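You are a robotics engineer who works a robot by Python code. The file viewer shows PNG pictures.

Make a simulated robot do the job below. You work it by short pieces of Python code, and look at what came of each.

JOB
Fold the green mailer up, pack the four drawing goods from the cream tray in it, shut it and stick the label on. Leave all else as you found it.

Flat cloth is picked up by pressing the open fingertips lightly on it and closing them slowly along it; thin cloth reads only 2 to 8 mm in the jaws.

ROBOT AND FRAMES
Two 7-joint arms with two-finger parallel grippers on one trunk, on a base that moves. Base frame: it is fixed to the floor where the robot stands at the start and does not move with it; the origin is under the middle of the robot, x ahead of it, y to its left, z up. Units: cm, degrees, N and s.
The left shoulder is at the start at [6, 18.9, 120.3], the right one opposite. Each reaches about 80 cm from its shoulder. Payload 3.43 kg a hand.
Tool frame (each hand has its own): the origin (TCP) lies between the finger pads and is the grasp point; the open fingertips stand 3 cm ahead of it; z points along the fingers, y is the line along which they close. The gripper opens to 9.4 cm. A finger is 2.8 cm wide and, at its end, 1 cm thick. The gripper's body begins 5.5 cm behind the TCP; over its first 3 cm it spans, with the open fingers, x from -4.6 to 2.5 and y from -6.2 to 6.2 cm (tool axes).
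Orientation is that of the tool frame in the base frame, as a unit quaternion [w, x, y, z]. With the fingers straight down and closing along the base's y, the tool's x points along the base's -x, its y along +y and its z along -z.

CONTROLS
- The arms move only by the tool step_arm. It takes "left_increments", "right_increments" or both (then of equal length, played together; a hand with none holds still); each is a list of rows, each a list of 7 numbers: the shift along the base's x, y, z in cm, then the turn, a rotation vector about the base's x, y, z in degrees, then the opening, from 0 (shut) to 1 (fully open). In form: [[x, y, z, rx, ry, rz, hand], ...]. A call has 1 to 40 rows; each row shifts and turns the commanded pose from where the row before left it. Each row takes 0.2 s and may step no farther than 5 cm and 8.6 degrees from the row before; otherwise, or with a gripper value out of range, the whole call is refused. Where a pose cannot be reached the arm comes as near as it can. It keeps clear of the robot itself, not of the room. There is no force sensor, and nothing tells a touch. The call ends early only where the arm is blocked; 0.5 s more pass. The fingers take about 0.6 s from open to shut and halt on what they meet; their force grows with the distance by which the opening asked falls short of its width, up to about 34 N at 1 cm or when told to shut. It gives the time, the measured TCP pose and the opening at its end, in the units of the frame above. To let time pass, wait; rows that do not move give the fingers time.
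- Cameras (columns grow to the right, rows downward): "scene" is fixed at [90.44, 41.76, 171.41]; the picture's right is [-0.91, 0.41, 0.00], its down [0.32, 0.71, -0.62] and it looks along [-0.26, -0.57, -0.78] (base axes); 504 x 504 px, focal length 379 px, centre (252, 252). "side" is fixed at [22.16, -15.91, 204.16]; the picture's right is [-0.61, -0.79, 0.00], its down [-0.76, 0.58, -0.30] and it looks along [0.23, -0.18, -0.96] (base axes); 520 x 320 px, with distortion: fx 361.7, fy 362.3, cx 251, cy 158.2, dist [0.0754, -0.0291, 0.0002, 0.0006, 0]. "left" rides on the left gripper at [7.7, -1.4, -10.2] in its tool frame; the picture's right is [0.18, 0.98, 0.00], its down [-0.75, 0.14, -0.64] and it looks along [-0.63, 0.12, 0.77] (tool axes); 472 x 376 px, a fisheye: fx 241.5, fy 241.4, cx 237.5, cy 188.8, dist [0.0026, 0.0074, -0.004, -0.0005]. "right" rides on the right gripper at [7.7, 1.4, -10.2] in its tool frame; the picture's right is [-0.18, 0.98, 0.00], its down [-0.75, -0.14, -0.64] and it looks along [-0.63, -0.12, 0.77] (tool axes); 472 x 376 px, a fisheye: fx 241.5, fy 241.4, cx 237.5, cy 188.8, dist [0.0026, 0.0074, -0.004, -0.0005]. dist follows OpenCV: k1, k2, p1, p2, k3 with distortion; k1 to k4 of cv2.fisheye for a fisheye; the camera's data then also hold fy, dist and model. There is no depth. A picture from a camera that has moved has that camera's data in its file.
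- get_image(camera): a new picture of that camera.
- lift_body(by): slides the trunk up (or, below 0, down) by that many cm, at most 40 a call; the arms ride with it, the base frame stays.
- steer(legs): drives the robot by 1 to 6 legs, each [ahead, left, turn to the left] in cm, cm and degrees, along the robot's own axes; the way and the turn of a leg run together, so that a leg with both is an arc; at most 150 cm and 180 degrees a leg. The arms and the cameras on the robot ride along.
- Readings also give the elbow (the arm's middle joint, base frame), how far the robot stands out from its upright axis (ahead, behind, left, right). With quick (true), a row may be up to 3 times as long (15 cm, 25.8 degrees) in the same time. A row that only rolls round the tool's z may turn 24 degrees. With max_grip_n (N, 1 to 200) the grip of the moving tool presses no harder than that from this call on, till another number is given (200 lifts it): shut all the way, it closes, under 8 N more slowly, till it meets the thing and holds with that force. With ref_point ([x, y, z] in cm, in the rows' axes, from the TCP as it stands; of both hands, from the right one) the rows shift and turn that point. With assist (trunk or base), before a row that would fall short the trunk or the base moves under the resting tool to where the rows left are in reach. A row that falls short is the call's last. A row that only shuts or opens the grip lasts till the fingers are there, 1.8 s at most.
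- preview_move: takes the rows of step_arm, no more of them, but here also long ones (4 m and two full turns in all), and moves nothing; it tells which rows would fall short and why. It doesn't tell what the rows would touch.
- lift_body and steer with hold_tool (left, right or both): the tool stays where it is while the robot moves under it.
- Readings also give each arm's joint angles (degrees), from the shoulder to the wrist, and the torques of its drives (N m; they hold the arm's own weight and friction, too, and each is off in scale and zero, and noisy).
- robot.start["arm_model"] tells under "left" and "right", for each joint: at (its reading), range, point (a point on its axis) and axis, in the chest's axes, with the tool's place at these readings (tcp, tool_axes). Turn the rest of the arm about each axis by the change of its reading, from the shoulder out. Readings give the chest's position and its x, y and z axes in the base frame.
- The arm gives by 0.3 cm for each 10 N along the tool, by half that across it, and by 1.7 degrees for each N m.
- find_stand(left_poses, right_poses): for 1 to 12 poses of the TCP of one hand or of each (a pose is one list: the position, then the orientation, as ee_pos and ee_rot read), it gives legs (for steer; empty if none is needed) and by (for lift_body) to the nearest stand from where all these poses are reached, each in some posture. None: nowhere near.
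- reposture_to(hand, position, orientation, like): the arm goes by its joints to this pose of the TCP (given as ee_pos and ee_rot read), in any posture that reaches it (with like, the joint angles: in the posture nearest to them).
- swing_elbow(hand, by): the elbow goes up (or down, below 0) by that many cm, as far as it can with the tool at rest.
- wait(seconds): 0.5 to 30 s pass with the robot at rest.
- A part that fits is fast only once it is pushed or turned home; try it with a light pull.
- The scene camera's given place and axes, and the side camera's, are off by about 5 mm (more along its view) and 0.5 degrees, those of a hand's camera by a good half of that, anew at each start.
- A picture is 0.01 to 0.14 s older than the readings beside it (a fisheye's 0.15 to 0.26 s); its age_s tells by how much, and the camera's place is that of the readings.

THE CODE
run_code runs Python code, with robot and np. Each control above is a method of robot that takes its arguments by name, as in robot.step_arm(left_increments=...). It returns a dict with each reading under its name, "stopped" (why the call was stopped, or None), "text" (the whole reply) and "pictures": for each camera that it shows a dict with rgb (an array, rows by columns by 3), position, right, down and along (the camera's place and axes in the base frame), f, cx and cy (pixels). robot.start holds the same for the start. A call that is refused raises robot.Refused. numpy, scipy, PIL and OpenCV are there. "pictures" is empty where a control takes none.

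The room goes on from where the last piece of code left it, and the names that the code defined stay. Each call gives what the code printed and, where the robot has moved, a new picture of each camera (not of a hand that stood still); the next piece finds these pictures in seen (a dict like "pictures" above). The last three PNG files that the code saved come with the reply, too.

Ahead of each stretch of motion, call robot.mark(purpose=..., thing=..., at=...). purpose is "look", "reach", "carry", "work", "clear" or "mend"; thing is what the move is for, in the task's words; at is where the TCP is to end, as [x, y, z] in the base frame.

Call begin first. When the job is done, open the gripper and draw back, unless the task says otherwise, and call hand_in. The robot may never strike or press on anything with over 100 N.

Request:
begin()

```text
The code runs in /workdir/runs/start0.
t: 0.0
left_ee_pos: [50.07, 25.29, 98.06]
left_ee_rot: [-0.001, 0.0, 1.0, 0.0]
left_opening: 9.4
left_joint angles: [8.2, 43.9, 8.4, 92.2, 0.0, 35.4, -8.2]
left_joint torques: [0.34, -15.68, -10.69, -1.96, -0.01, 0.22, -0.03]
left_elbow: [31.4, 22.4, 138.42]
right_ee_pos: [31.43, -15.45, 95.13]
right_ee_rot: [-0.001, -0.001, 1.0, 0.0]
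right_opening: 9.4
right_joint angles: [-7.6, 19.4, 32.3, 123.9, -0.1, 4.4, 7.6]
right_joint torques: [0.96, -9.71, -8.53, -2.02, 0.15, 0.13, -0.07]
right_elbow: [25.55, -16.37, 142.15]
trunk travel left (down, up): [-77.5, 21.5]
robot x, y, heading: [0.17, 0.18, 0.1]
stands out: [54.7, 23.0, 31.4, 26.2]
chest position: [0.15, 0.13, 120.37]
chest axes: [[1.0, 0.0, -0.0018], [0.0, 1.0, -0.0003], [0.0018, 0.0003, 1.0]]
at 0 s; pictures: scene, right, left, side
```

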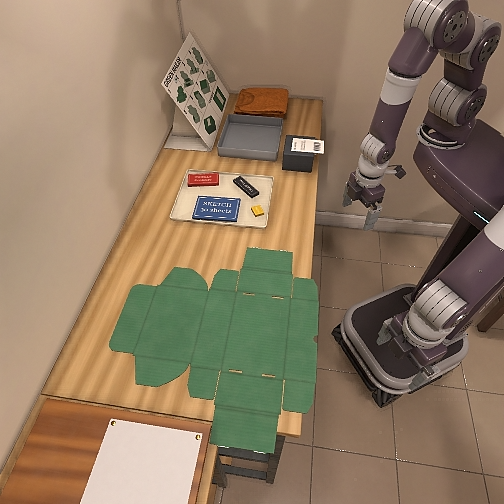

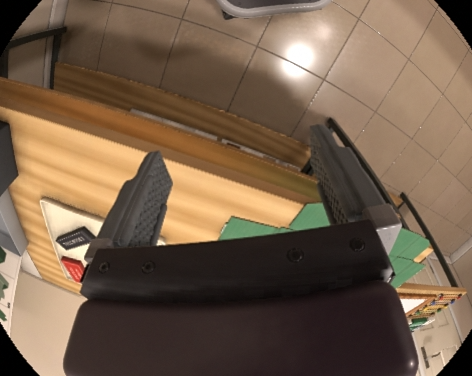

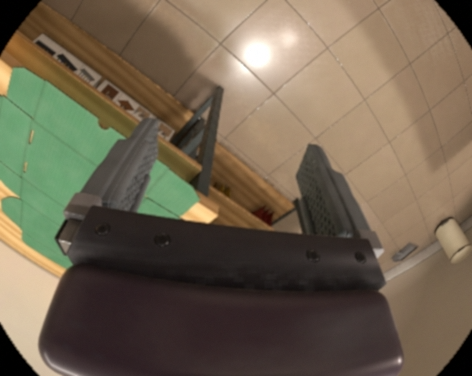

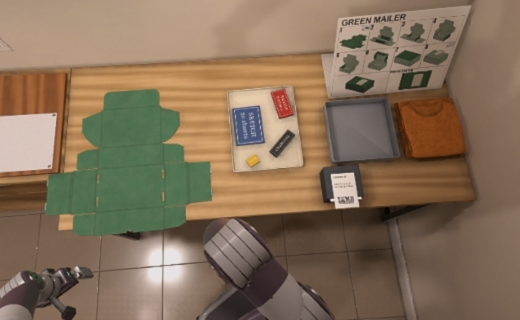

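```python
import os, json
from PIL import Image
print(os.getcwd(), os.listdir('.'))
print(robot.start.keys())
for k,v in robot.start['pictures'].items():
    print(k,{a:(b if a!='rgb' else b.shape) for a,b in v.items()})
print(robot.start['arm_model'])
print(robot.start['text'])
P=robot.start['pictures']
def crop(pic,box,s,name):
    im=Image.fromarray(pic['rgb'] if isinstance(pic,dict) else pic).crop(box)
    im=im.resize((int(im.width*s),int(im.height*s)),Image.LANCZOS); im.save(name)
crop(P['side'],(320,0,480,110),7,'a.png')
crop(P['scene'],(90,230,340,470),4.5,'b.png')
crop(P['side'],(30,70,240,250),5.5,'c.png')
```

```text
/workdir/runs/start0 ['now.json', '.link', '.new', '.mark', '.shown', 'printed.txt', 'pics']
dict_keys(['stopped', 'text', 't', 'left_ee_pos', 'left_ee_rot', 'left_opening', 'left_joint angles', 'left_joint torques', 'left_elbow', 'right_ee_pos', 'right_ee_rot', 'right_opening', 'right_joint angles', 'right_joint torques', 'right_elbow', 'trunk travel left (down, up)', 'robot x, y, heading', 'stands out', 'chest position', 'chest axes', 'pictures', 'arm_model'])
scene {'position': array([ 90.44,  41.76, 171.41]), 'right': array([-0.9098,  0.415 ,  0.    ]), 'down': array([ 0.3248,  0.7121, -0.6225]), 'along': array([-0.2583, -0.5664, -0.7826]), 'f': 379.1, 'cx': 252.0, 'cy': 252.0, 'age_s': 0.095, 'rgb': (504, 504, 3)}
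right {'position': array([ 23.66, -14.05, 105.25]), 'right': array([1.837e-01, 9.830e-01, 3.000e-04]), 'down': array([ 0.7548, -0.1413,  0.6405]), 'along': array([ 0.6297, -0.1174, -0.768 ]), 'f': 241.5, 'cx': 237.5, 'cy': 188.8, 'fy': 241.4, 'dist': array([ 0.0026,  0.0074, -0.004 , -0.0005]), 'model': 'fisheye', 'age_s': 0.171, 'rgb': (376, 472, 3)}
left {'position': array([ 42.28,  23.63, 108.31]), 'right': array([-0.184 ,  0.9829,  0.001 ]), 'down': array([0.755 , 0.1406, 0.6405]), 'along': array([ 0.6295,  0.1186, -0.768 ]), 'f': 241.5, 'cx': 237.5, 'cy': 188.8, 'fy': 241.4, 'dist': array([ 0.0026,  0.0074, -0.004 , -0.0005]), 'model': 'fisheye', 'age_s': 0.223, 'rgb': (376, 472, 3)}
side {'position': array([ 22.16, -15.91, 204.16]), 'right': array([-0.61  , -0.7924,  0.    ]), 'down': array([-0.7569,  0.5827, -0.296 ]), 'along': array([ 0.2345, -0.1806, -0.9552]), 'f': 361.7, 'cx': 251.0, 'cy': 158.2, 'fy': 362.3, 'dist': array([ 0.0754, -0.0291,  0.0002,  0.0006,  0.    ]), 'model': 'radial', 'age_s': 0.077, 'rgb': (320, 520, 3)}
{'left': {'at': [8.19, 43.91, 8.42, 92.25, 0.01, 35.39, -8.2], 'range': [[-129.0, 129.0], [-18.0, 155.0], [-26.0, 95.0], [2.0, 147.0], [-164.0, 164.0], [-115.0, 55.0], [-172.0, 172.0]], 'point': [[5.8, 18.85, -9.94], [5.78, 18.85, 0.06], [16.66, 20.41, 11.52], [31.18, 22.5, 18.5], [38.96, 23.62, 13.47], [49.54, 25.14, -1.49], [49.56, 25.15, -8.49]], 'axis': [[-0.0018, -0.0003, 1.0], [-0.1425, 0.9898, 0.0001], [-0.1425, 0.9898, 0.0001], [-0.1425, 0.9898, 0.0001], [-0.5753, -0.0828, 0.8137], [-0.1426, 0.9898, 0.0], [-0.0026, -0.0003, 1.0]], 'slides': [False, False, False, False, False, False, False], 'tcp': [49.59, 25.15, -21.99], 'tool_axes': [[-1.0, 0.0, -0.0026], [0.0, 1.0, 0.0003], [0.0026, 0.0003, -1.0]]}, 'right': {'at': [-7.56, 19.37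, 32.32, 123.92, -0.05, 4.35, 7.61], 'range': [[-129.0, 129.0], [-18.0, 155.0], [-26.0, 95.0], [2.0, 147.0], [-164.0, 164.0], [-115.0, 55.0], [-172.0, 172.0]], 'point': [[5.8, -18.92, -9.96], [5.78, -18.92, 0.04], [10.98, -18.23, 15.03], [25.45, -16.31, 22.18], [29.55, -15.77, 13.82], [30.97, -15.58, -4.52], [30.99, -15.57, -11.52]], 'axis': [[0.0018, 0.0003, -1.0], [-0.1316, 0.9913, 0.0001], [-0.1316, 0.9913, 0.0001], [-0.1316, 0.9913, 0.0001], [0.0776, 0.0104, -0.9969], [-0.1325, 0.9912, 0.0], [0.0024, 0.0003, -1.0]], 'slides': [False, False, False, False, False, False, False], 'tcp': [31.02, -15.57, -25.02], 'tool_axes': [[-1.0, 0.0, -0.0024], [0.0, 1.0, 0.0003], [0.0024, 0.0003, -1.0]]}}
t: 0.0
left_ee_pos: [50.07, 25.29, 98.06]
left_ee_rot: [-0.001, 0.0, 1.0, 0.0]
left_opening: 9.4
left_joint angles: [8.2, 43.9, 8.4, 92.2, 0.0, 35.4, -8.2]
left_joint torques: [0.34, -15.68, -10.69, -1.96, -0.01, 0.22, -0.03]
left_elbow: [31.4, 22.4, 138.42]
right_ee_pos: [31.43, -15.45, 95.13]
right_ee_rot: [-0.001, -0.001, 1.0, 0.0]
right_opening: 9.4
right_joint angles: [-7.6, 19.4, 32.3, 123.9, -0.1, 4.4, 7.6]
right_joint torques: [0.96, -9.71, -8.53, -2.02, 0.15, 0.13, -0.07]
right_elbow: [25.55, -16.37, 142.15]
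trunk travel left (down, up): [-77.5, 21.5]
robot x, y, heading: [0.17, 0.18, 0.1]
stands out: [54.7, 23.0, 31.4, 26.2]
chest position: [0.15, 0.13, 120.37]
chest axes: [[1.0, 0.0, -0.0018], [0.0, 1.0, -0.0003], [0.0018, 0.0003, 1.0]]
at 0 s; pictures: a.png, b.png, c.png
```

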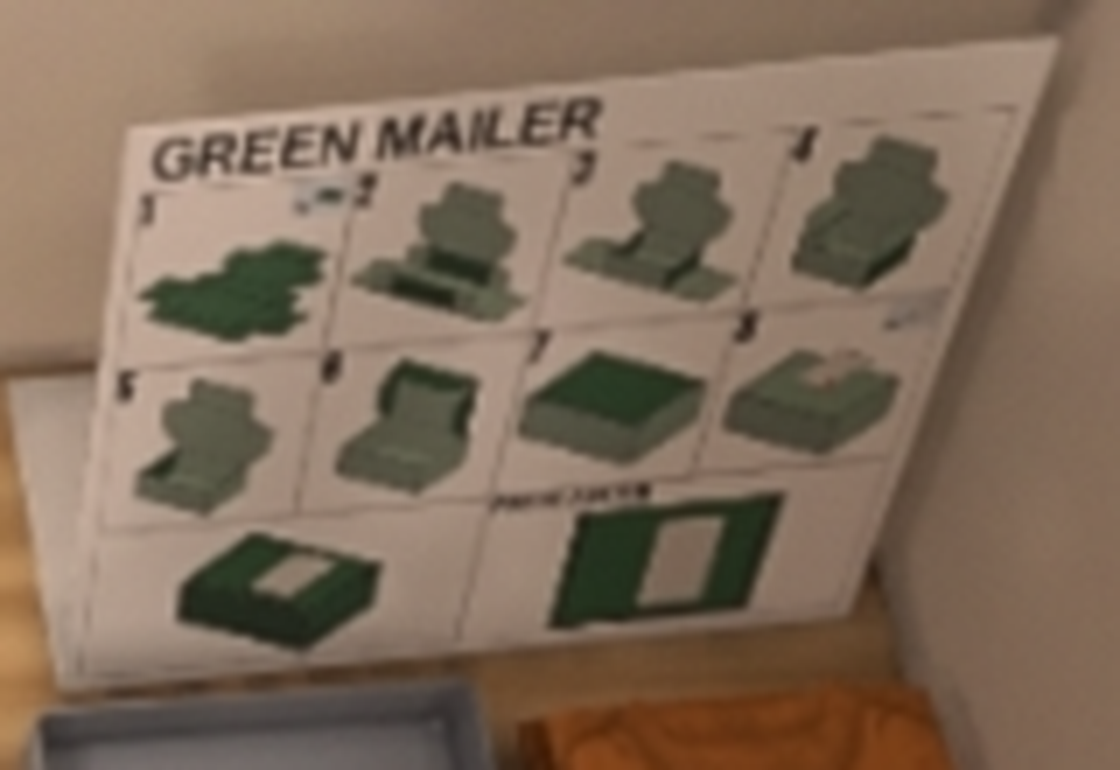

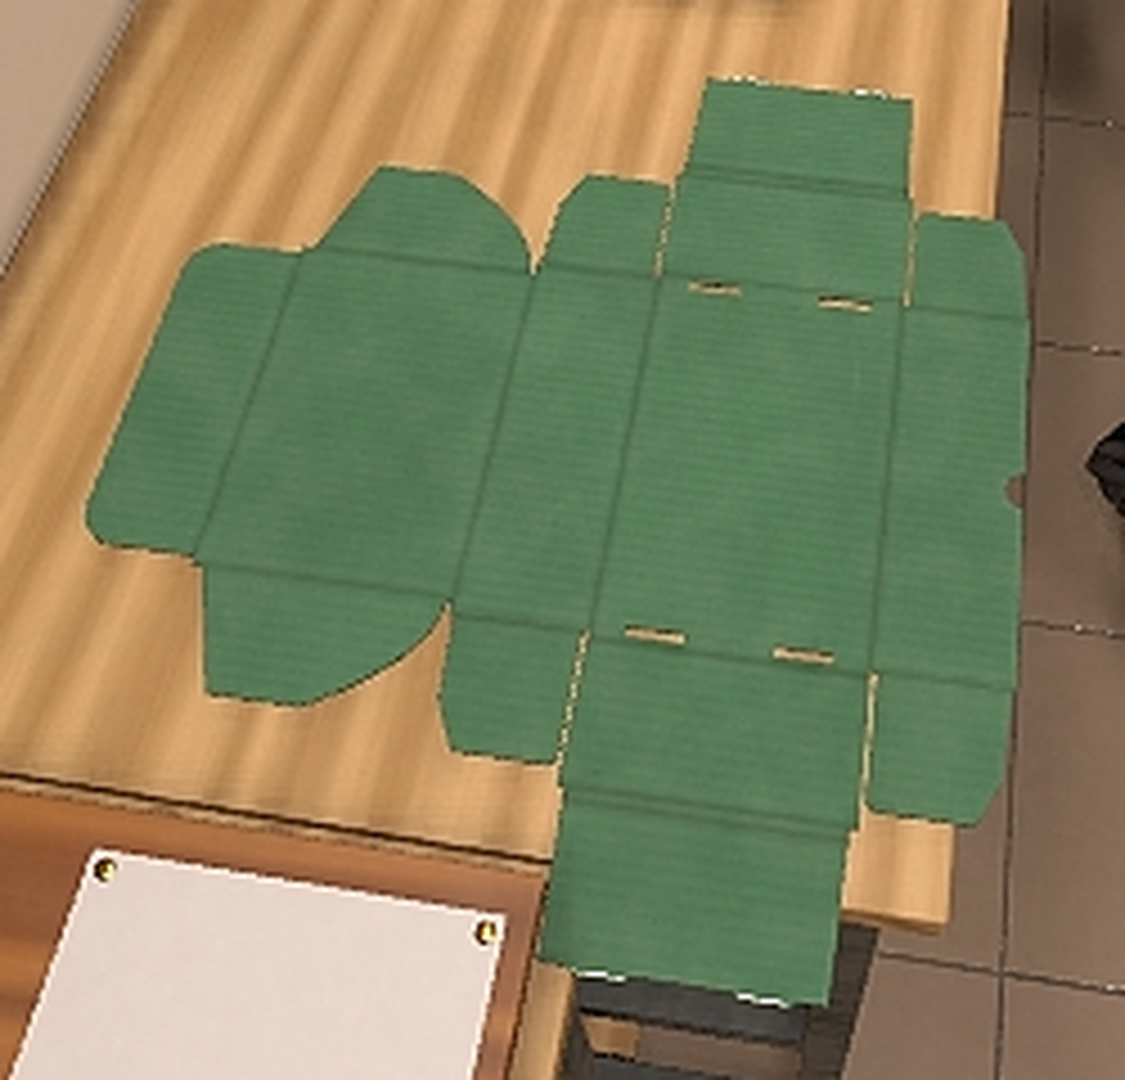

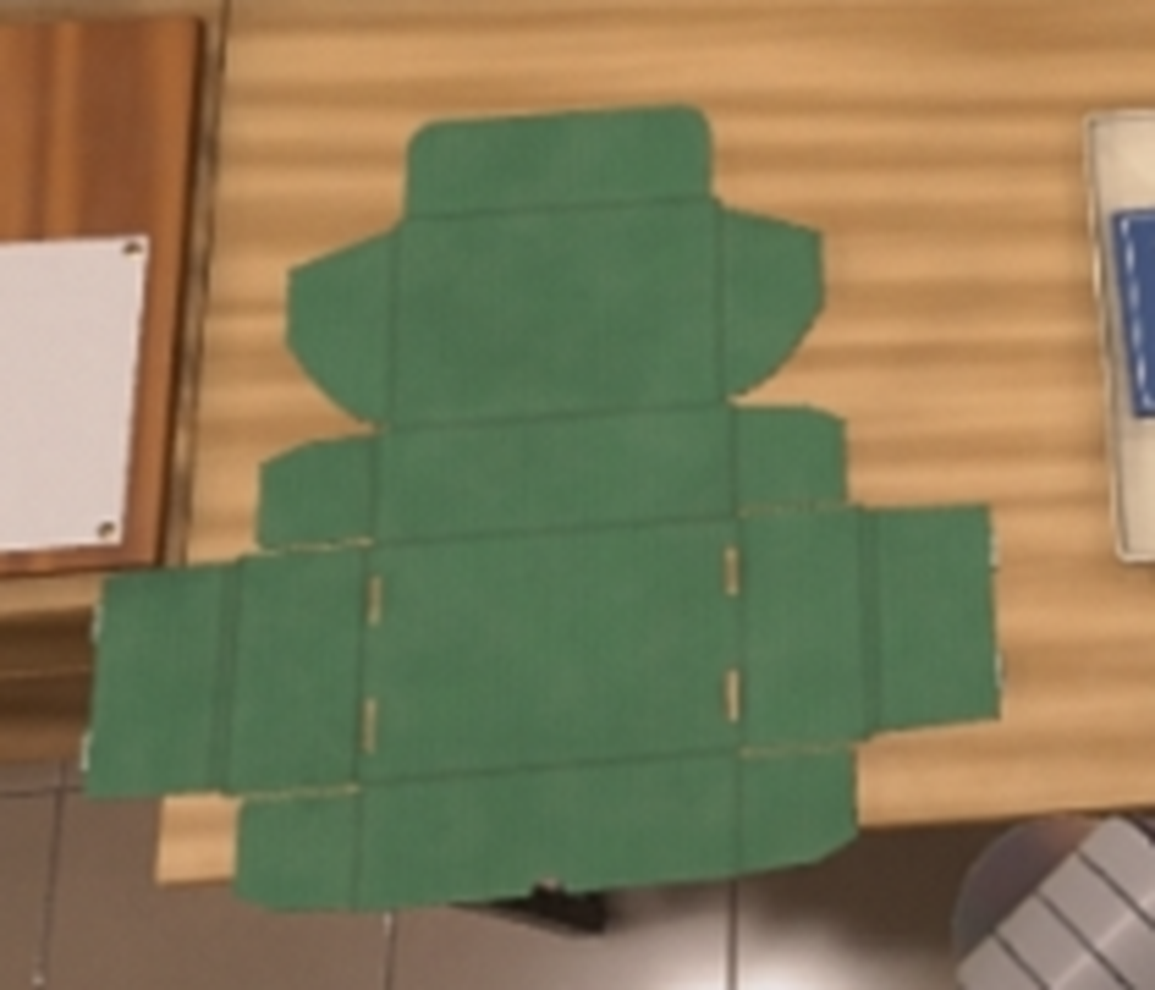

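```python
import cv2, time
from scipy.spatial.transform import Rotation as Rot
def proj(pic,X):
    X=np.atleast_2d(np.array(X,float)); d=X-pic['position']
    c=np.stack([d@pic['right'],d@pic['down'],d@pic['along']],1)
    fx=pic['f']; fy=pic.get('fy',fx); m=pic.get('model')
    if m=='fisheye':
        r=np.hypot(c[:,0],c[:,1]); th=np.arctan2(r,c[:,2]); k=pic['dist']
        td=th*(1+k[0]*th**2+k[1]*th**4+k[2]*th**6+k[3]*th**8)
        s=td/np.maximum(r,1e-9); x=c[:,0]*s; y=c[:,1]*s
    else:
        x=c[:,0]/c[:,2]; y=c[:,1]/c[:,2]
        if m=='radial':
            k1,k2,p1,p2,k3=pic['dist']; r2=x*x+y*y; q=1+k1*r2+k2*r2**2+k3*r2**3
            x,y=x*q+2*p1*x*y+p2*(r2+2*x*x), y*q+p1*(r2+2*y*y)+2*p2*x*y
    return np.stack([fx*x+pic['cx'],fy*y+pic['cy']],1)
def ray(pic,uv):
    fx=pic['f']; fy=pic.get('fy',fx); m=pic.get('model')
    K=np.array([[fx,0,pic['cx']],[0,fy,pic['cy']],[0,0,1.]])
    p=np.array(uv,float).reshape(1,1,2)
    if m=='fisheye':
        x=(p[0,0,0]-pic['cx'])/fx; y=(p[0,0,1]-pic['cy'])/fy; td=np.hypot(x,y); th=td; k=pic['dist']
        for _ in range(20): th=td/(1+k[0]*th**2+k[1]*th**4+k[2]*th**6+k[3]*th**8)
        c=np.array([x/td*np.sin(th),y/td*np.sin(th),np.cos(th)])
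    else:
        x,y=cv2.undistortPoints(p,K,np.array(pic['dist']) if m=='radial' else None)[0,0]; c=np.array([x,y,1])
    d=c[0]*pic['right']+c[1]*pic['down']+c[2]*pic['along']; return d/np.linalg.norm(d)
def onz(pic,uv,z):
    d=ray(pic,uv); return pic['position']+d*(z-pic['position'][2])/d[2]
def tri(*obs):
    A=np.zeros((3,3)); b=np.zeros(3)
    for pic,uv in obs:
        d=ray(pic,uv); M=np.eye(3)-np.outer(d,d); A+=M; b+=M@pic['position']
    X=np.linalg.solve(A,b)
    return X,[np.round(proj(pic,X)[0]-uv,1) for pic,uv in obs]
def avg(cam,n=8):
    ps=[robot.get_image(camera=cam)['pictures'][cam] for _ in range(n)]
    p=dict(ps[-1]); p['rgb']=np.mean([q['rgb'].astype(float) for q in ps],0).round().astype(np.uint8); return p
r=robot.get_image(camera='side'); print(r['t'] if 't' in r else r.keys())
S0=avg('scene'); D0=avg('side')
def B(u,v): return (90+u/4.5-.5,230+v/4.5-.5)
def C(u,v): return (30+u/5.5-.5,70+v/5.5-.5)
pairs={'baseRB':(B(660,277),C(737,517)),'baseRF':(B(905,305),C(740,750)),'baseLB':(B(590,634),C(374,544)),'baseLF':(B(872,675),C(360,788)),
'lidR':(B(535,270),C(727,400)),'lidL':(B(451,603),C(385,427)),'RwallB':(B(708,77),C(989,505)),'RwallF':(B(912,100),C(1000,717)),'LwallB':(B(541,960),C(104,577)),'LwallF':(B(828,1003),C(85,797)),'tablecorner':(B(948,922),C(157,882))}
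for k,(a,b) in pairs.items():
    X,e=tri((S0,a),(D0,b)); print(k,X.round(2),e)
crop(D0,(320,0,480,110),7,'a.png')
crop(S0,(150,20,340,240),5,'b.png')
crop(D0,(215,70,480,220),4.5,'c.png')
```

```text
dict_keys(['stopped', 'text', 'taken', 'pictures'])
baseRB [ 70.21 -13.48  79.75] [array([ 0., -0.]), array([ 0., -0.])]
baseRF [57.22 -5.18 80.  ] [array([-0.4, -0.2]), array([-0.1,  0.4])]
baseLB [82.86  5.97 79.31] [array([-0.6, -0.3]), array([-0.1,  0.4])]
baseLF [69.73 14.54 79.44] [array([-0.4, -0.2]), array([-0.1,  0.3])]
lidR [ 77.28 -17.36  79.71] [array([-0.2, -0.1]), array([0. , 0.2])]
lidL [89.24  1.26 79.57] [array([-0.3, -0.2]), array([-0. ,  0.3])]
RwallB [ 60.84 -26.88  80.11] [array([0.2, 0.1]), array([ 0. , -0.2])]
RwallF [ 49.03 -19.27  80.14] [array([-0.1, -0. ]), array([0. , 0.1])]
LwallB [91.12 20.31 79.49] [array([-0.7, -0.3]), array([-0.1,  0.5])]
LwallF [79.21 27.83 79.72] [array([-1.1, -0.6]), array([-0.3,  0.8])]
tablecorner [72.11 27.02 79.44] [array([-1.1, -0.5]), array([-0.3,  0.8])]
at 0 s; pictures: a.png, b.png, c.png
```

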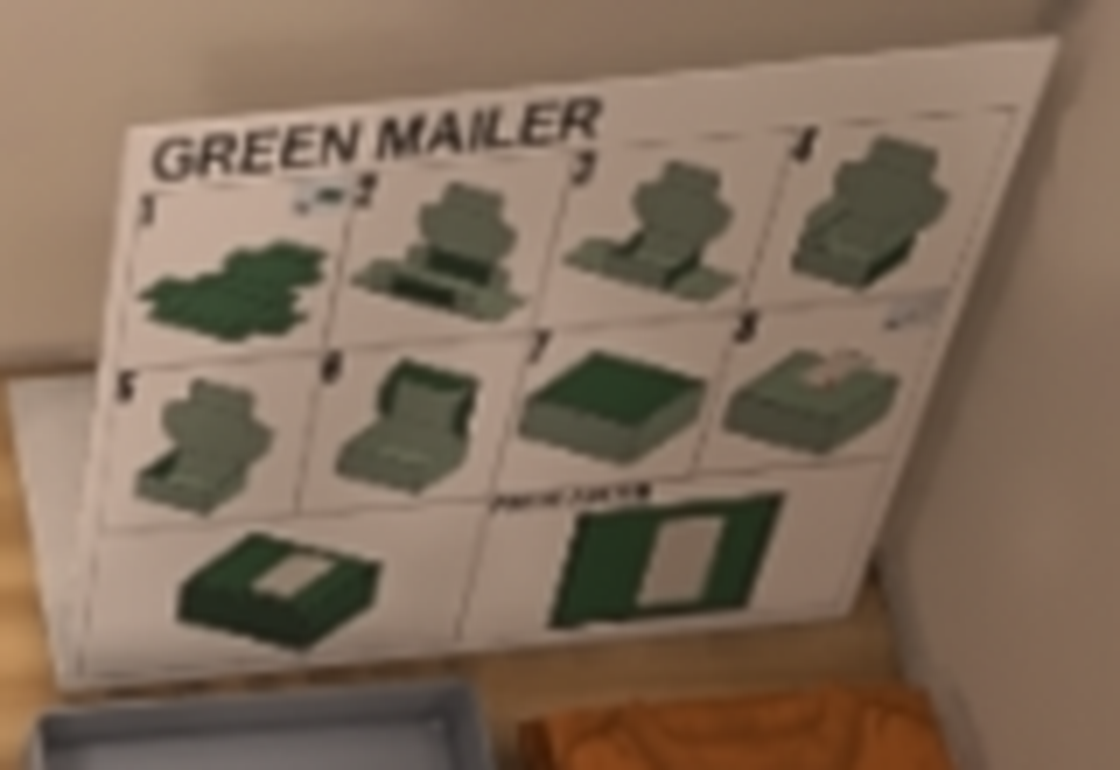

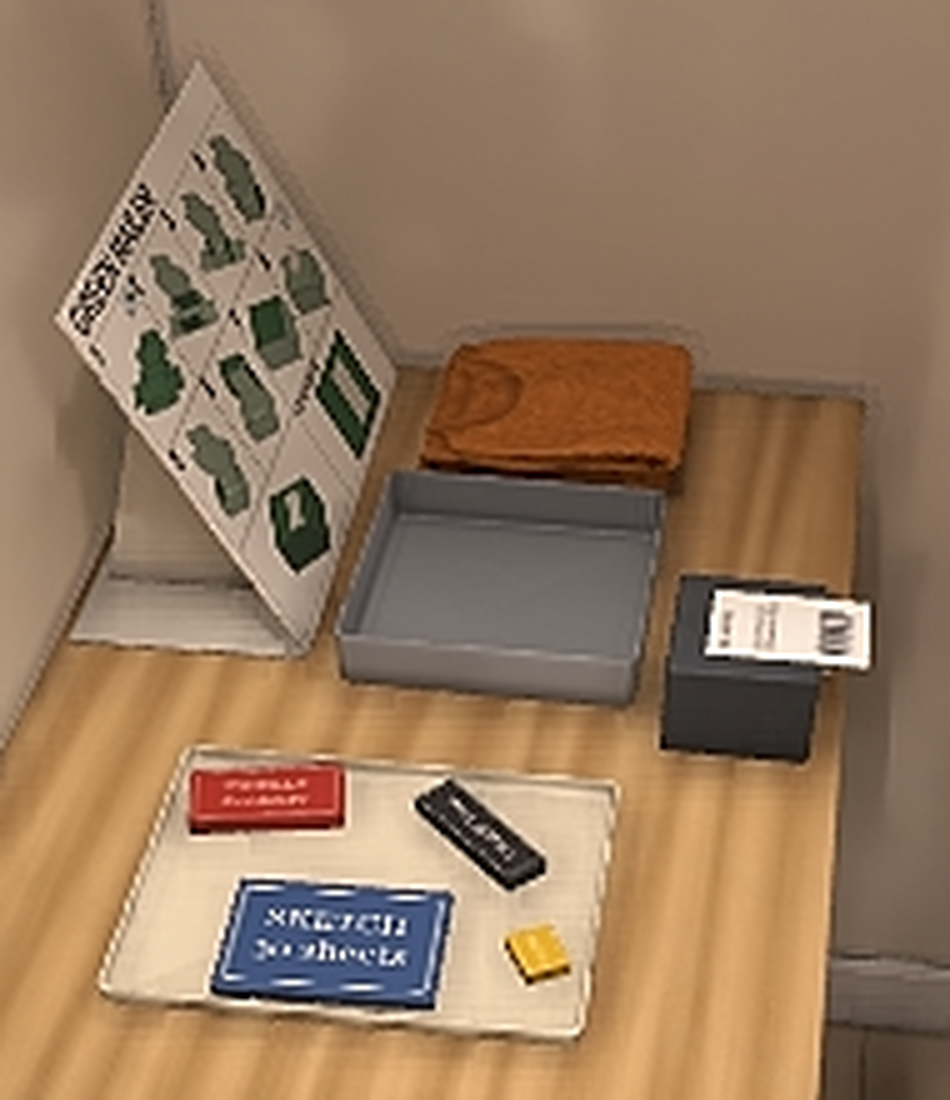

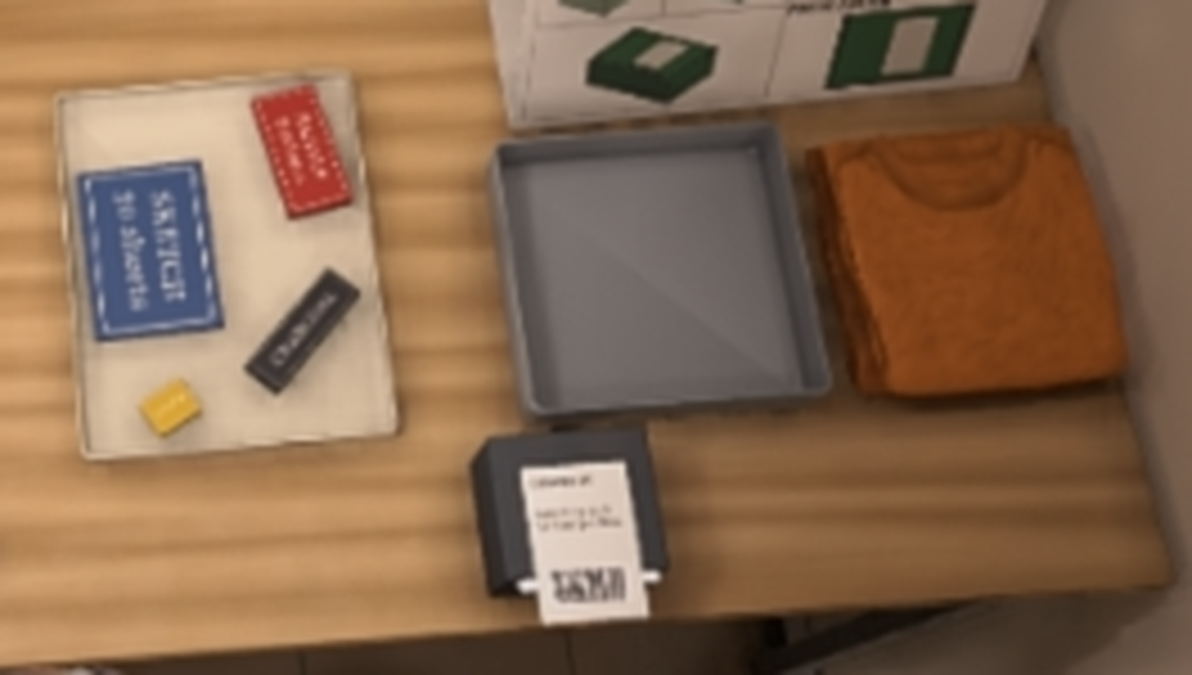

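```python
def ortho(pic,O,ang,z,ur,vr,s,grid=5,name=None):
    # frame: u to the right of heading ang, v along heading
    a=np.radians(ang); f=np.array([np.cos(a),np.sin(a),0]); rt=np.array([np.sin(a),-np.cos(a),0])
    us=np.arange(ur[0],ur[1],1/s); vs=np.arange(vr[1],vr[0],-1/s)
    U,V=np.meshgrid(us,vs); X=np.array([O[0],O[1],z])+U[...,None]*rt+V[...,None]*f
    uv=proj(pic,X.reshape(-1,3)).reshape(*U.shape,2).astype(np.float32)
    im=cv2.remap(pic['rgb'],uv[...,0],uv[...,1],cv2.INTER_CUBIC)
    if grid:
        for u in np.arange(np.ceil(ur[0]/grid)*grid,ur[1],grid):
            x=int(round((u-ur[0])*s)); cv2.putText(im,'%g'%u,(x-8,12),0,.4,(255,255,0),1)
            for v in np.arange(np.ceil(vr[0]/grid)*grid,vr[1],grid):
                y=int(round((vr[1]-v)*s)); cv2.drawMarker(im,(x,y),(255,0,0),cv2.MARKER_CROSS,5,1)
        for v in np.arange(np.ceil(vr[0]/grid)*grid,vr[1],grid):
            y=int(round((vr[1]-v)*s)); cv2.putText(im,'%g'%v,(2,y+4),0,.4,(255,255,0),1)
    if name: Image.fromarray(im).save(name)
    return im
O=np.array([70.0,0.45])
ortho(S0,O,-32.7,79.7,(-36,36),(-20,46),16,name='a.png')
ortho(D0,O,-32.7,79.7,(-36,36),(-20,46),16,name='b.png')
ortho(D0,O,-32.7,79.7,(-60,130),(-50,70),7,grid=10,name='c.png');
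```

```text
at 0 s; pictures: a.png, b.png, c.png
```

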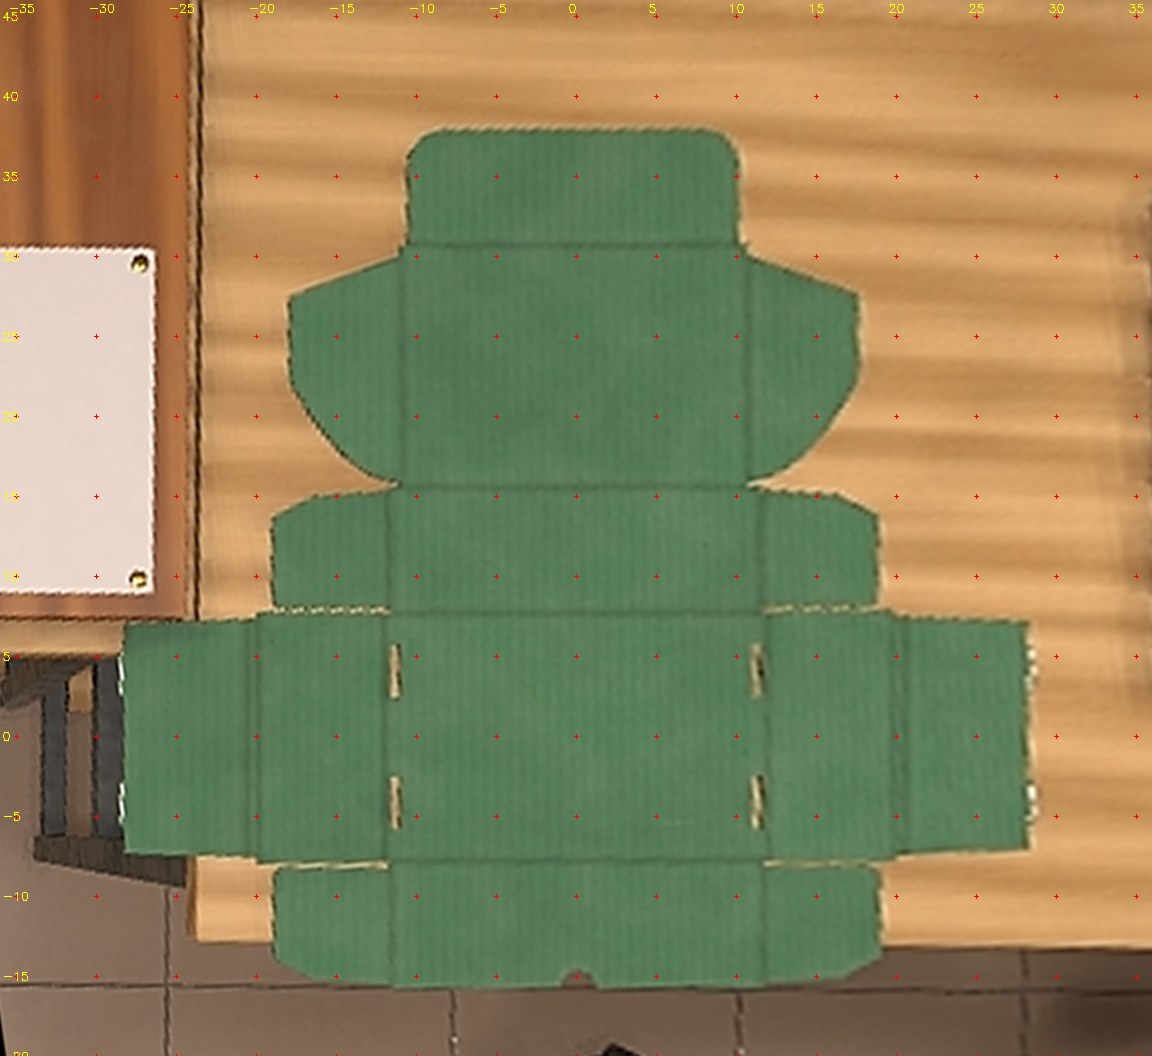

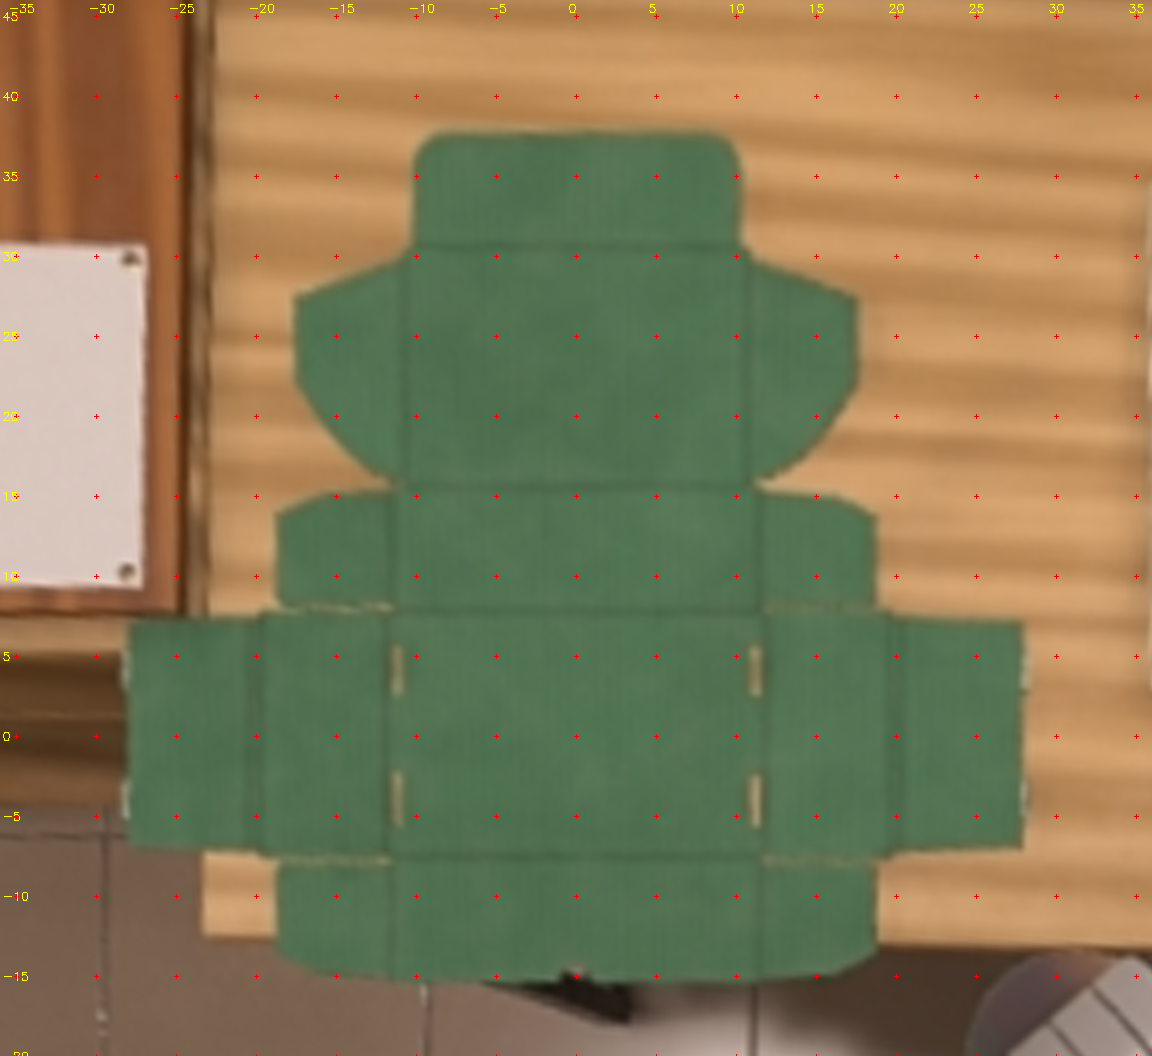

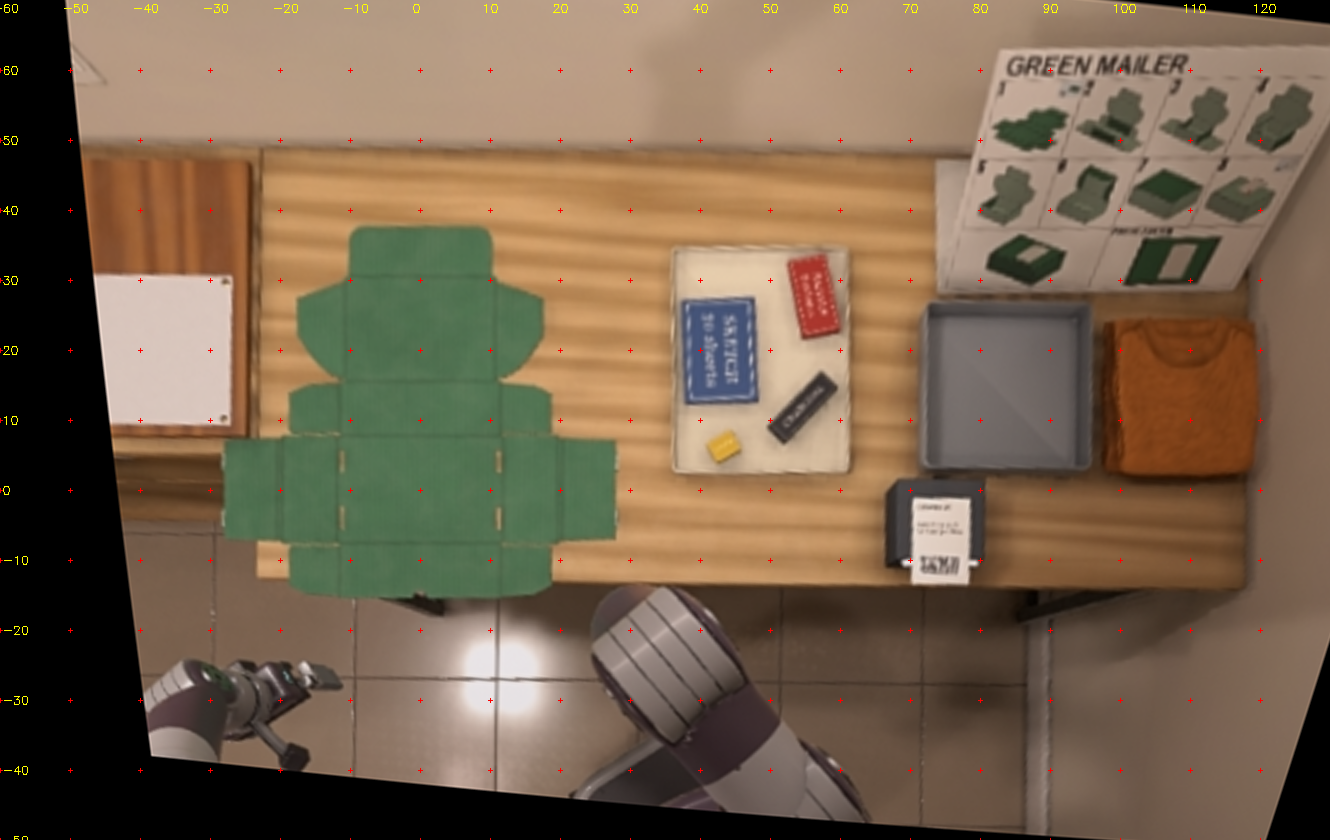

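```python
R0=avg('right',4); L0=avg('left',4)
crop(S0,(325,100,504,420),3.6,'a.png')
crop(D0,(0,240,130,320),8,'b.png')
crop(R0,(0,0,472,376),2.6,'c.png')
print([m for m in dir(robot) if not m.startswith('_')])
print(open('now.json').read()[:1500])
```

```text
['Refused', 'start']
{"scene": "pics/001_scene", "right": "pics/001_right", "left": "pics/001_left", "side": "pics/001_side"}
at 0 s; pictures: a.png, b.png, c.png
```

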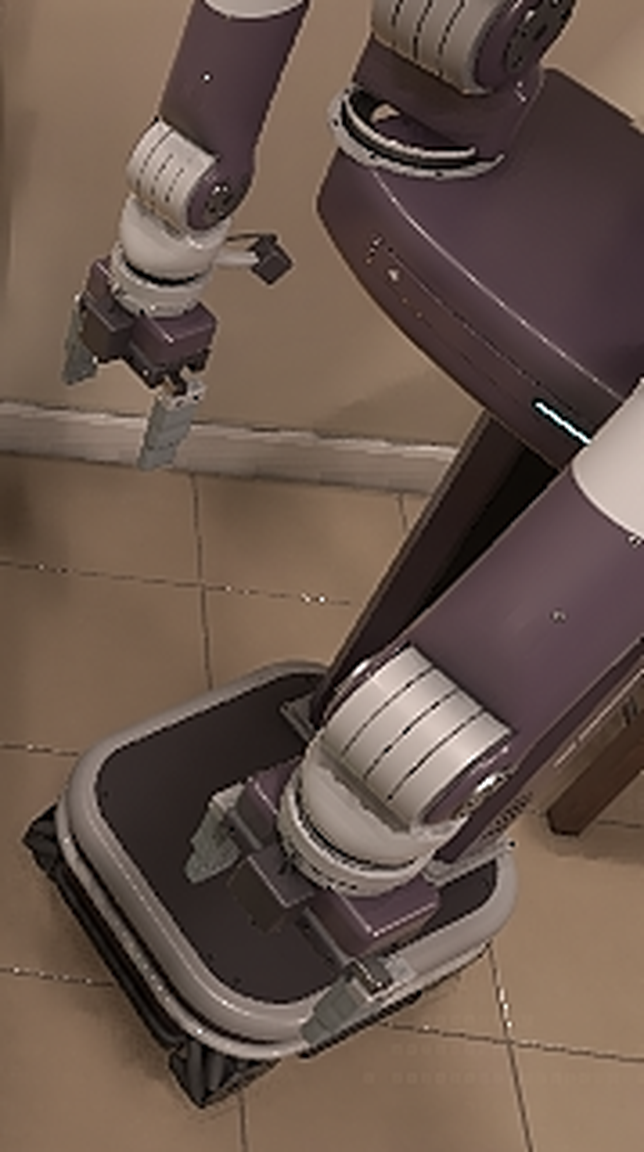

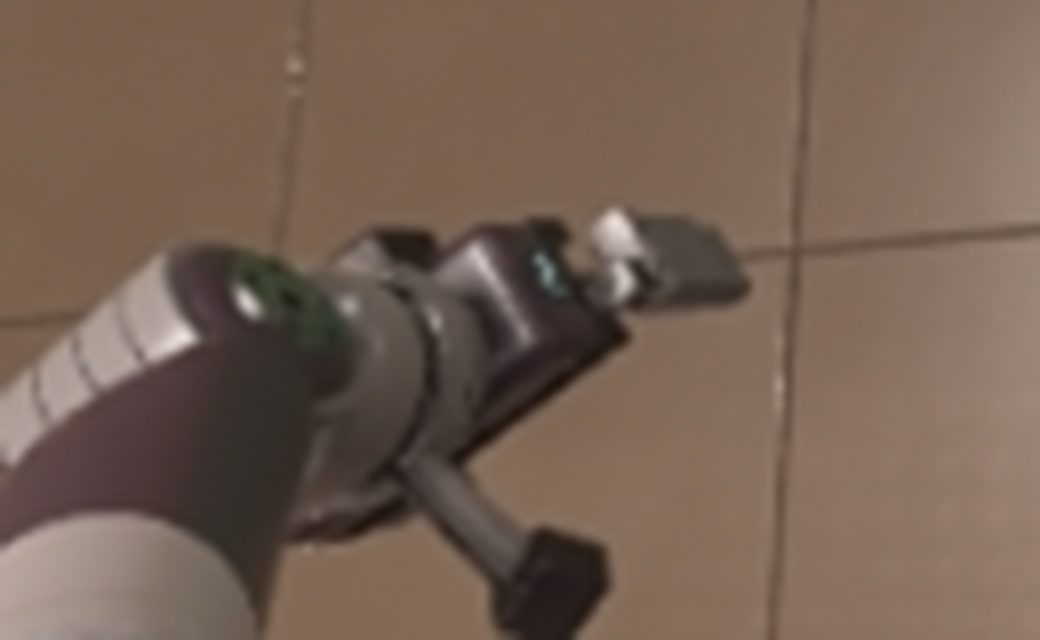

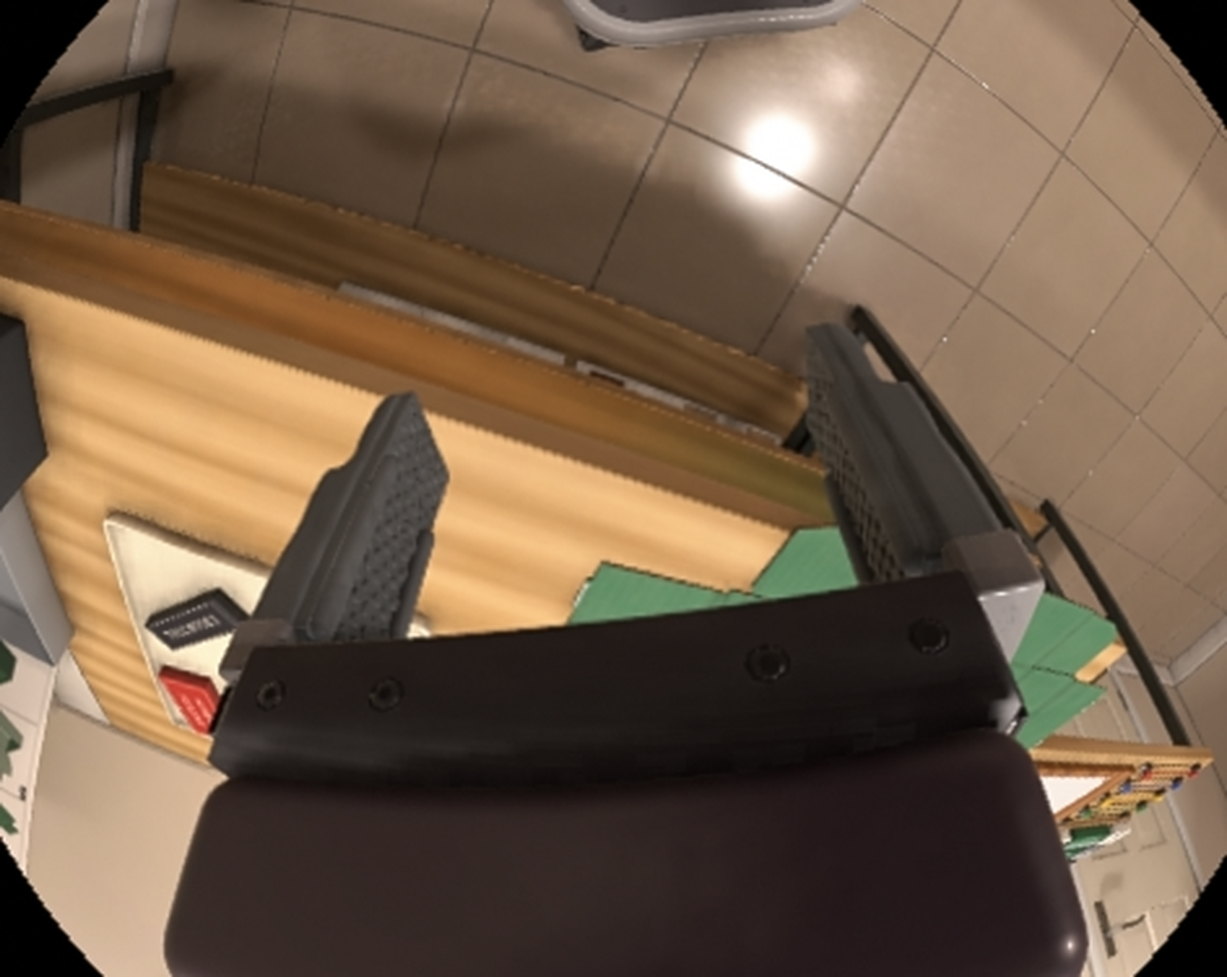

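```python
from scipy.optimize import least_squares
ANG=-32.7; a=np.radians(ANG)
FW=np.array([np.cos(a),np.sin(a),0]); RT=np.array([np.sin(a),-np.cos(a),0]); UP=np.array([0,0,1.])
RW=np.stack([RT,FW,UP],1); OW=np.array([70.0,0.45,79.6])
def W(p): return OW+np.array(p,float)@RW.T      # table frame -> base frame
def T(p): return (np.array(p,float)-OW)@RW
def q2R(q): return Rot.from_quat([q[1],q[2],q[3],q[0]]).as_matrix()
def R2q(R):
    x,y,z,w=Rot.from_matrix(R).as_quat(); return [w,x,y,z]
print('left foot',T(onz(R0,(855/2.6,308/2.6),3)),'right foot',T(onz(R0,(170/2.6,72/2.6),3)))
print('base front',onz(R0,(590/2.6,45/2.6),10),onz(R0,(700/2.6,40/2.6),20), onz(S0,(325+205/3.6,100+1100/3.6),3),onz(S0,(325+25/3.6,100+835/3.6),10))
print('shelf',T(onz(R0,(145/2.6,163/2.6),20)),T(onz(R0,(805/2.6,380/2.6),20)))
st=robot.start
# finger points in the right tool frame, on planes
Rr=q2R(st['right_ee_rot']); pr=np.array(st['right_ee_pos'])
def tool_on(pic,uv,Rt,pt,ax,val):
    o=Rt.T@(pic['position']-pt); d=Rt.T@ray(pic,uv); return (o+d*(val-o[ax])/d[ax]).round(2)
for nm,uv in {'tipL inner near':(414,393),'tipL inner far':(448,472),'tipR inner near':(806,329)}.items():
    print(nm,tool_on(R0,np.array(uv)/2.6-.3,Rr,pr,1,-4.7 if 'L' in nm else 4.7))
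for nm,uv in {'R tip inner':(806,329),'R tip outer':(848,325),'R step lo':(880,378),'R step hi':(908,383),'R root':(975,535),'R block':(1020,535),'R block2':(1040,590),'L tip outer':(390,395),'L step lo':(352,460),'L step hi':(330,472),'L root':(255,620),'L block':(235,625)}.items():
    print(nm,tool_on(R0,np.array(uv)/2.6-.3,Rr,pr,0,1.4))
AM=st['arm_model']
def fk(h,q):
    m=AM[h]; Rm=np.eye(3); t=np.zeros(3); pts=[]; axs=[]
    for i in range(7):
        p=np.array(m['point'][i]); ax=np.array(m['axis'][i]); ax=ax/np.linalg.norm(ax)
        pts.append(Rm@p+t); axs.append(Rm@ax)
        Ri=Rot.from_rotvec(ax*np.radians(q[i]-m['at'][i])).as_matrix()
        t=t+Rm@(p-Ri@p); Rm=Rm@Ri
    return Rm@np.array(m['tcp'])+t, Rm@np.array(m['tool_axes']).T, np.array(pts), np.array(axs)
print(fk('left',st['left_joint angles'])[:2])
```

```text
left foot [-18.59632548  -8.51979044 -76.6       ] right foot [112.49247719 -10.56450638 -76.6       ]
base front [ 21.67912368 -17.53404233  10.        ] [23.47209397 -3.519818   20.        ] [19.05699295 19.67220742  3.        ] [ 23.02964187 -16.29876878  10.        ]
shelf [102.81608124   1.06774078 -59.6       ] [ -8.61567367   2.06878592 -59.6       ]
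tipL inner near [ 1.46 -4.7   2.32]
tipL inner far [-0.98 -4.7   2.33]
tipR inner near [0.89 4.7  3.33]
R tip inner [1.4  4.46 2.34]
R tip outer [1.4  5.43 2.29]
R step lo [ 1.4   5.34 -0.07]
R step hi [ 1.4   5.82 -0.37]
R root [ 1.4   5.35 -4.44]
R block [ 1.4   6.04 -4.6 ]
R block2 [ 1.4   5.87 -5.62]
L tip outer [ 1.4  -5.48  2.62]
L step lo [ 1.4  -5.58 -0.  ]
L step hi [ 1.4  -6.03 -0.3 ]
L root [ 1.4  -6.08 -4.35]
L block [ 1.4  -6.53 -4.43]
(array([ 49.63540342,  25.16643219, -21.95440532]), array([[-9.99996179e-01, -3.29730890e-05,  3.79480938e-03],
       [-3.15733256e-05,  9.99999880e-01,  5.74494477e-04],
       [-3.79482798e-03,  5.74371544e-04, -9.99996060e-01]]))
at 0 s; pictures: none, as the robot has not moved
```

```python
def B2(u,v): return (150+u/5-.4,20+v/5-.4)
def C2(u,v): return (215+u/4.5-.4,70+v/4.5-.4)
pairs={'pad BL':(B2(212,990),C2(78,173)),'pad BR':(B2(240,880),C2(201,160)),'pad FR':(B2(453,890),C2(224,328)),'pad FL':(B2(436,1000),C2(97,341)),
'tray BL':(B2(102,988),C2(55,95)),'tray BR':(B2(190,745),C2(351,71)),'tray FR':(B2(620,782),C2(399,433)),'tray FL':(B2(582,1030),C2(83,460)),
'red BR':(B2(191,769),C2(314,84)),'red FR':(B2(343,765),C2(353,204)),
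'label FL':(B2(869,668),C2(541,623)),'label FR':(B2(872,600),C2(649,617)),'label BL':(B2(705,657),C2(522,466)),'label BR':(B2(713,591),C2(626,461))}
for k,(a_,b_) in pairs.items():
    X,e=tri((S0,a_),(D0,b_)); print(k,T(X).round(2),e)
crop(S0,(165,160,280,235),10,'a.png')
crop(D0,(220,80,310,180),10,'b.png')
crop(S0,(270,125,335,180),14,'c.png')
```

```text
pad BL [37.46 26.92  0.76] [array([-0.1, -0. ]), array([0., 0.])]
pad BR [47.75 27.3   0.95] [array([0.3, 0.2]), array([ 0. , -0.4])]
pad FR [48.22 12.29  1.53] [array([0.6, 0.3]), array([ 0.1, -0.6])]
pad FL [37.96 11.9   1.49] [array([0.1, 0. ]), array([ 0. , -0.1])]
tray BL [36.05 33.91  1.36] [array([-0., -0.]), array([0., 0.])]
tray BR [61.07 34.2   1.24] [array([0.3, 0.1]), array([ 0. , -0.3])]
tray FR [61.03  2.27  1.62] [array([0.2, 0.1]), array([ 0. , -0.3])]
tray FL [36.18  2.06  2.03] [array([0.2, 0.1]), array([ 0.1, -0.2])]
red BR [57.77 33.12  1.75] [array([0.6, 0.3]), array([ 0. , -0.6])]
red FR [59.78 22.18  1.7 ] [array([0.9, 0.4]), array([ 0.1, -1. ])]
label FL [ 68.12 -14.42   8.15] [array([0.1, 0. ]), array([ 0. , -0.1])]
label FR [ 75.73 -14.52   8.48] [array([0.4, 0.1]), array([ 0.1, -0.5])]
label BL [68.71 -2.72  7.44] [array([-0., -0.]), array([0., 0.])]
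label BR [76.35 -2.85  7.67] [array([0.4, 0.2]), array([ 0.1, -0.5])]
at 0 s; pictures: a.png, b.png, c.png
```

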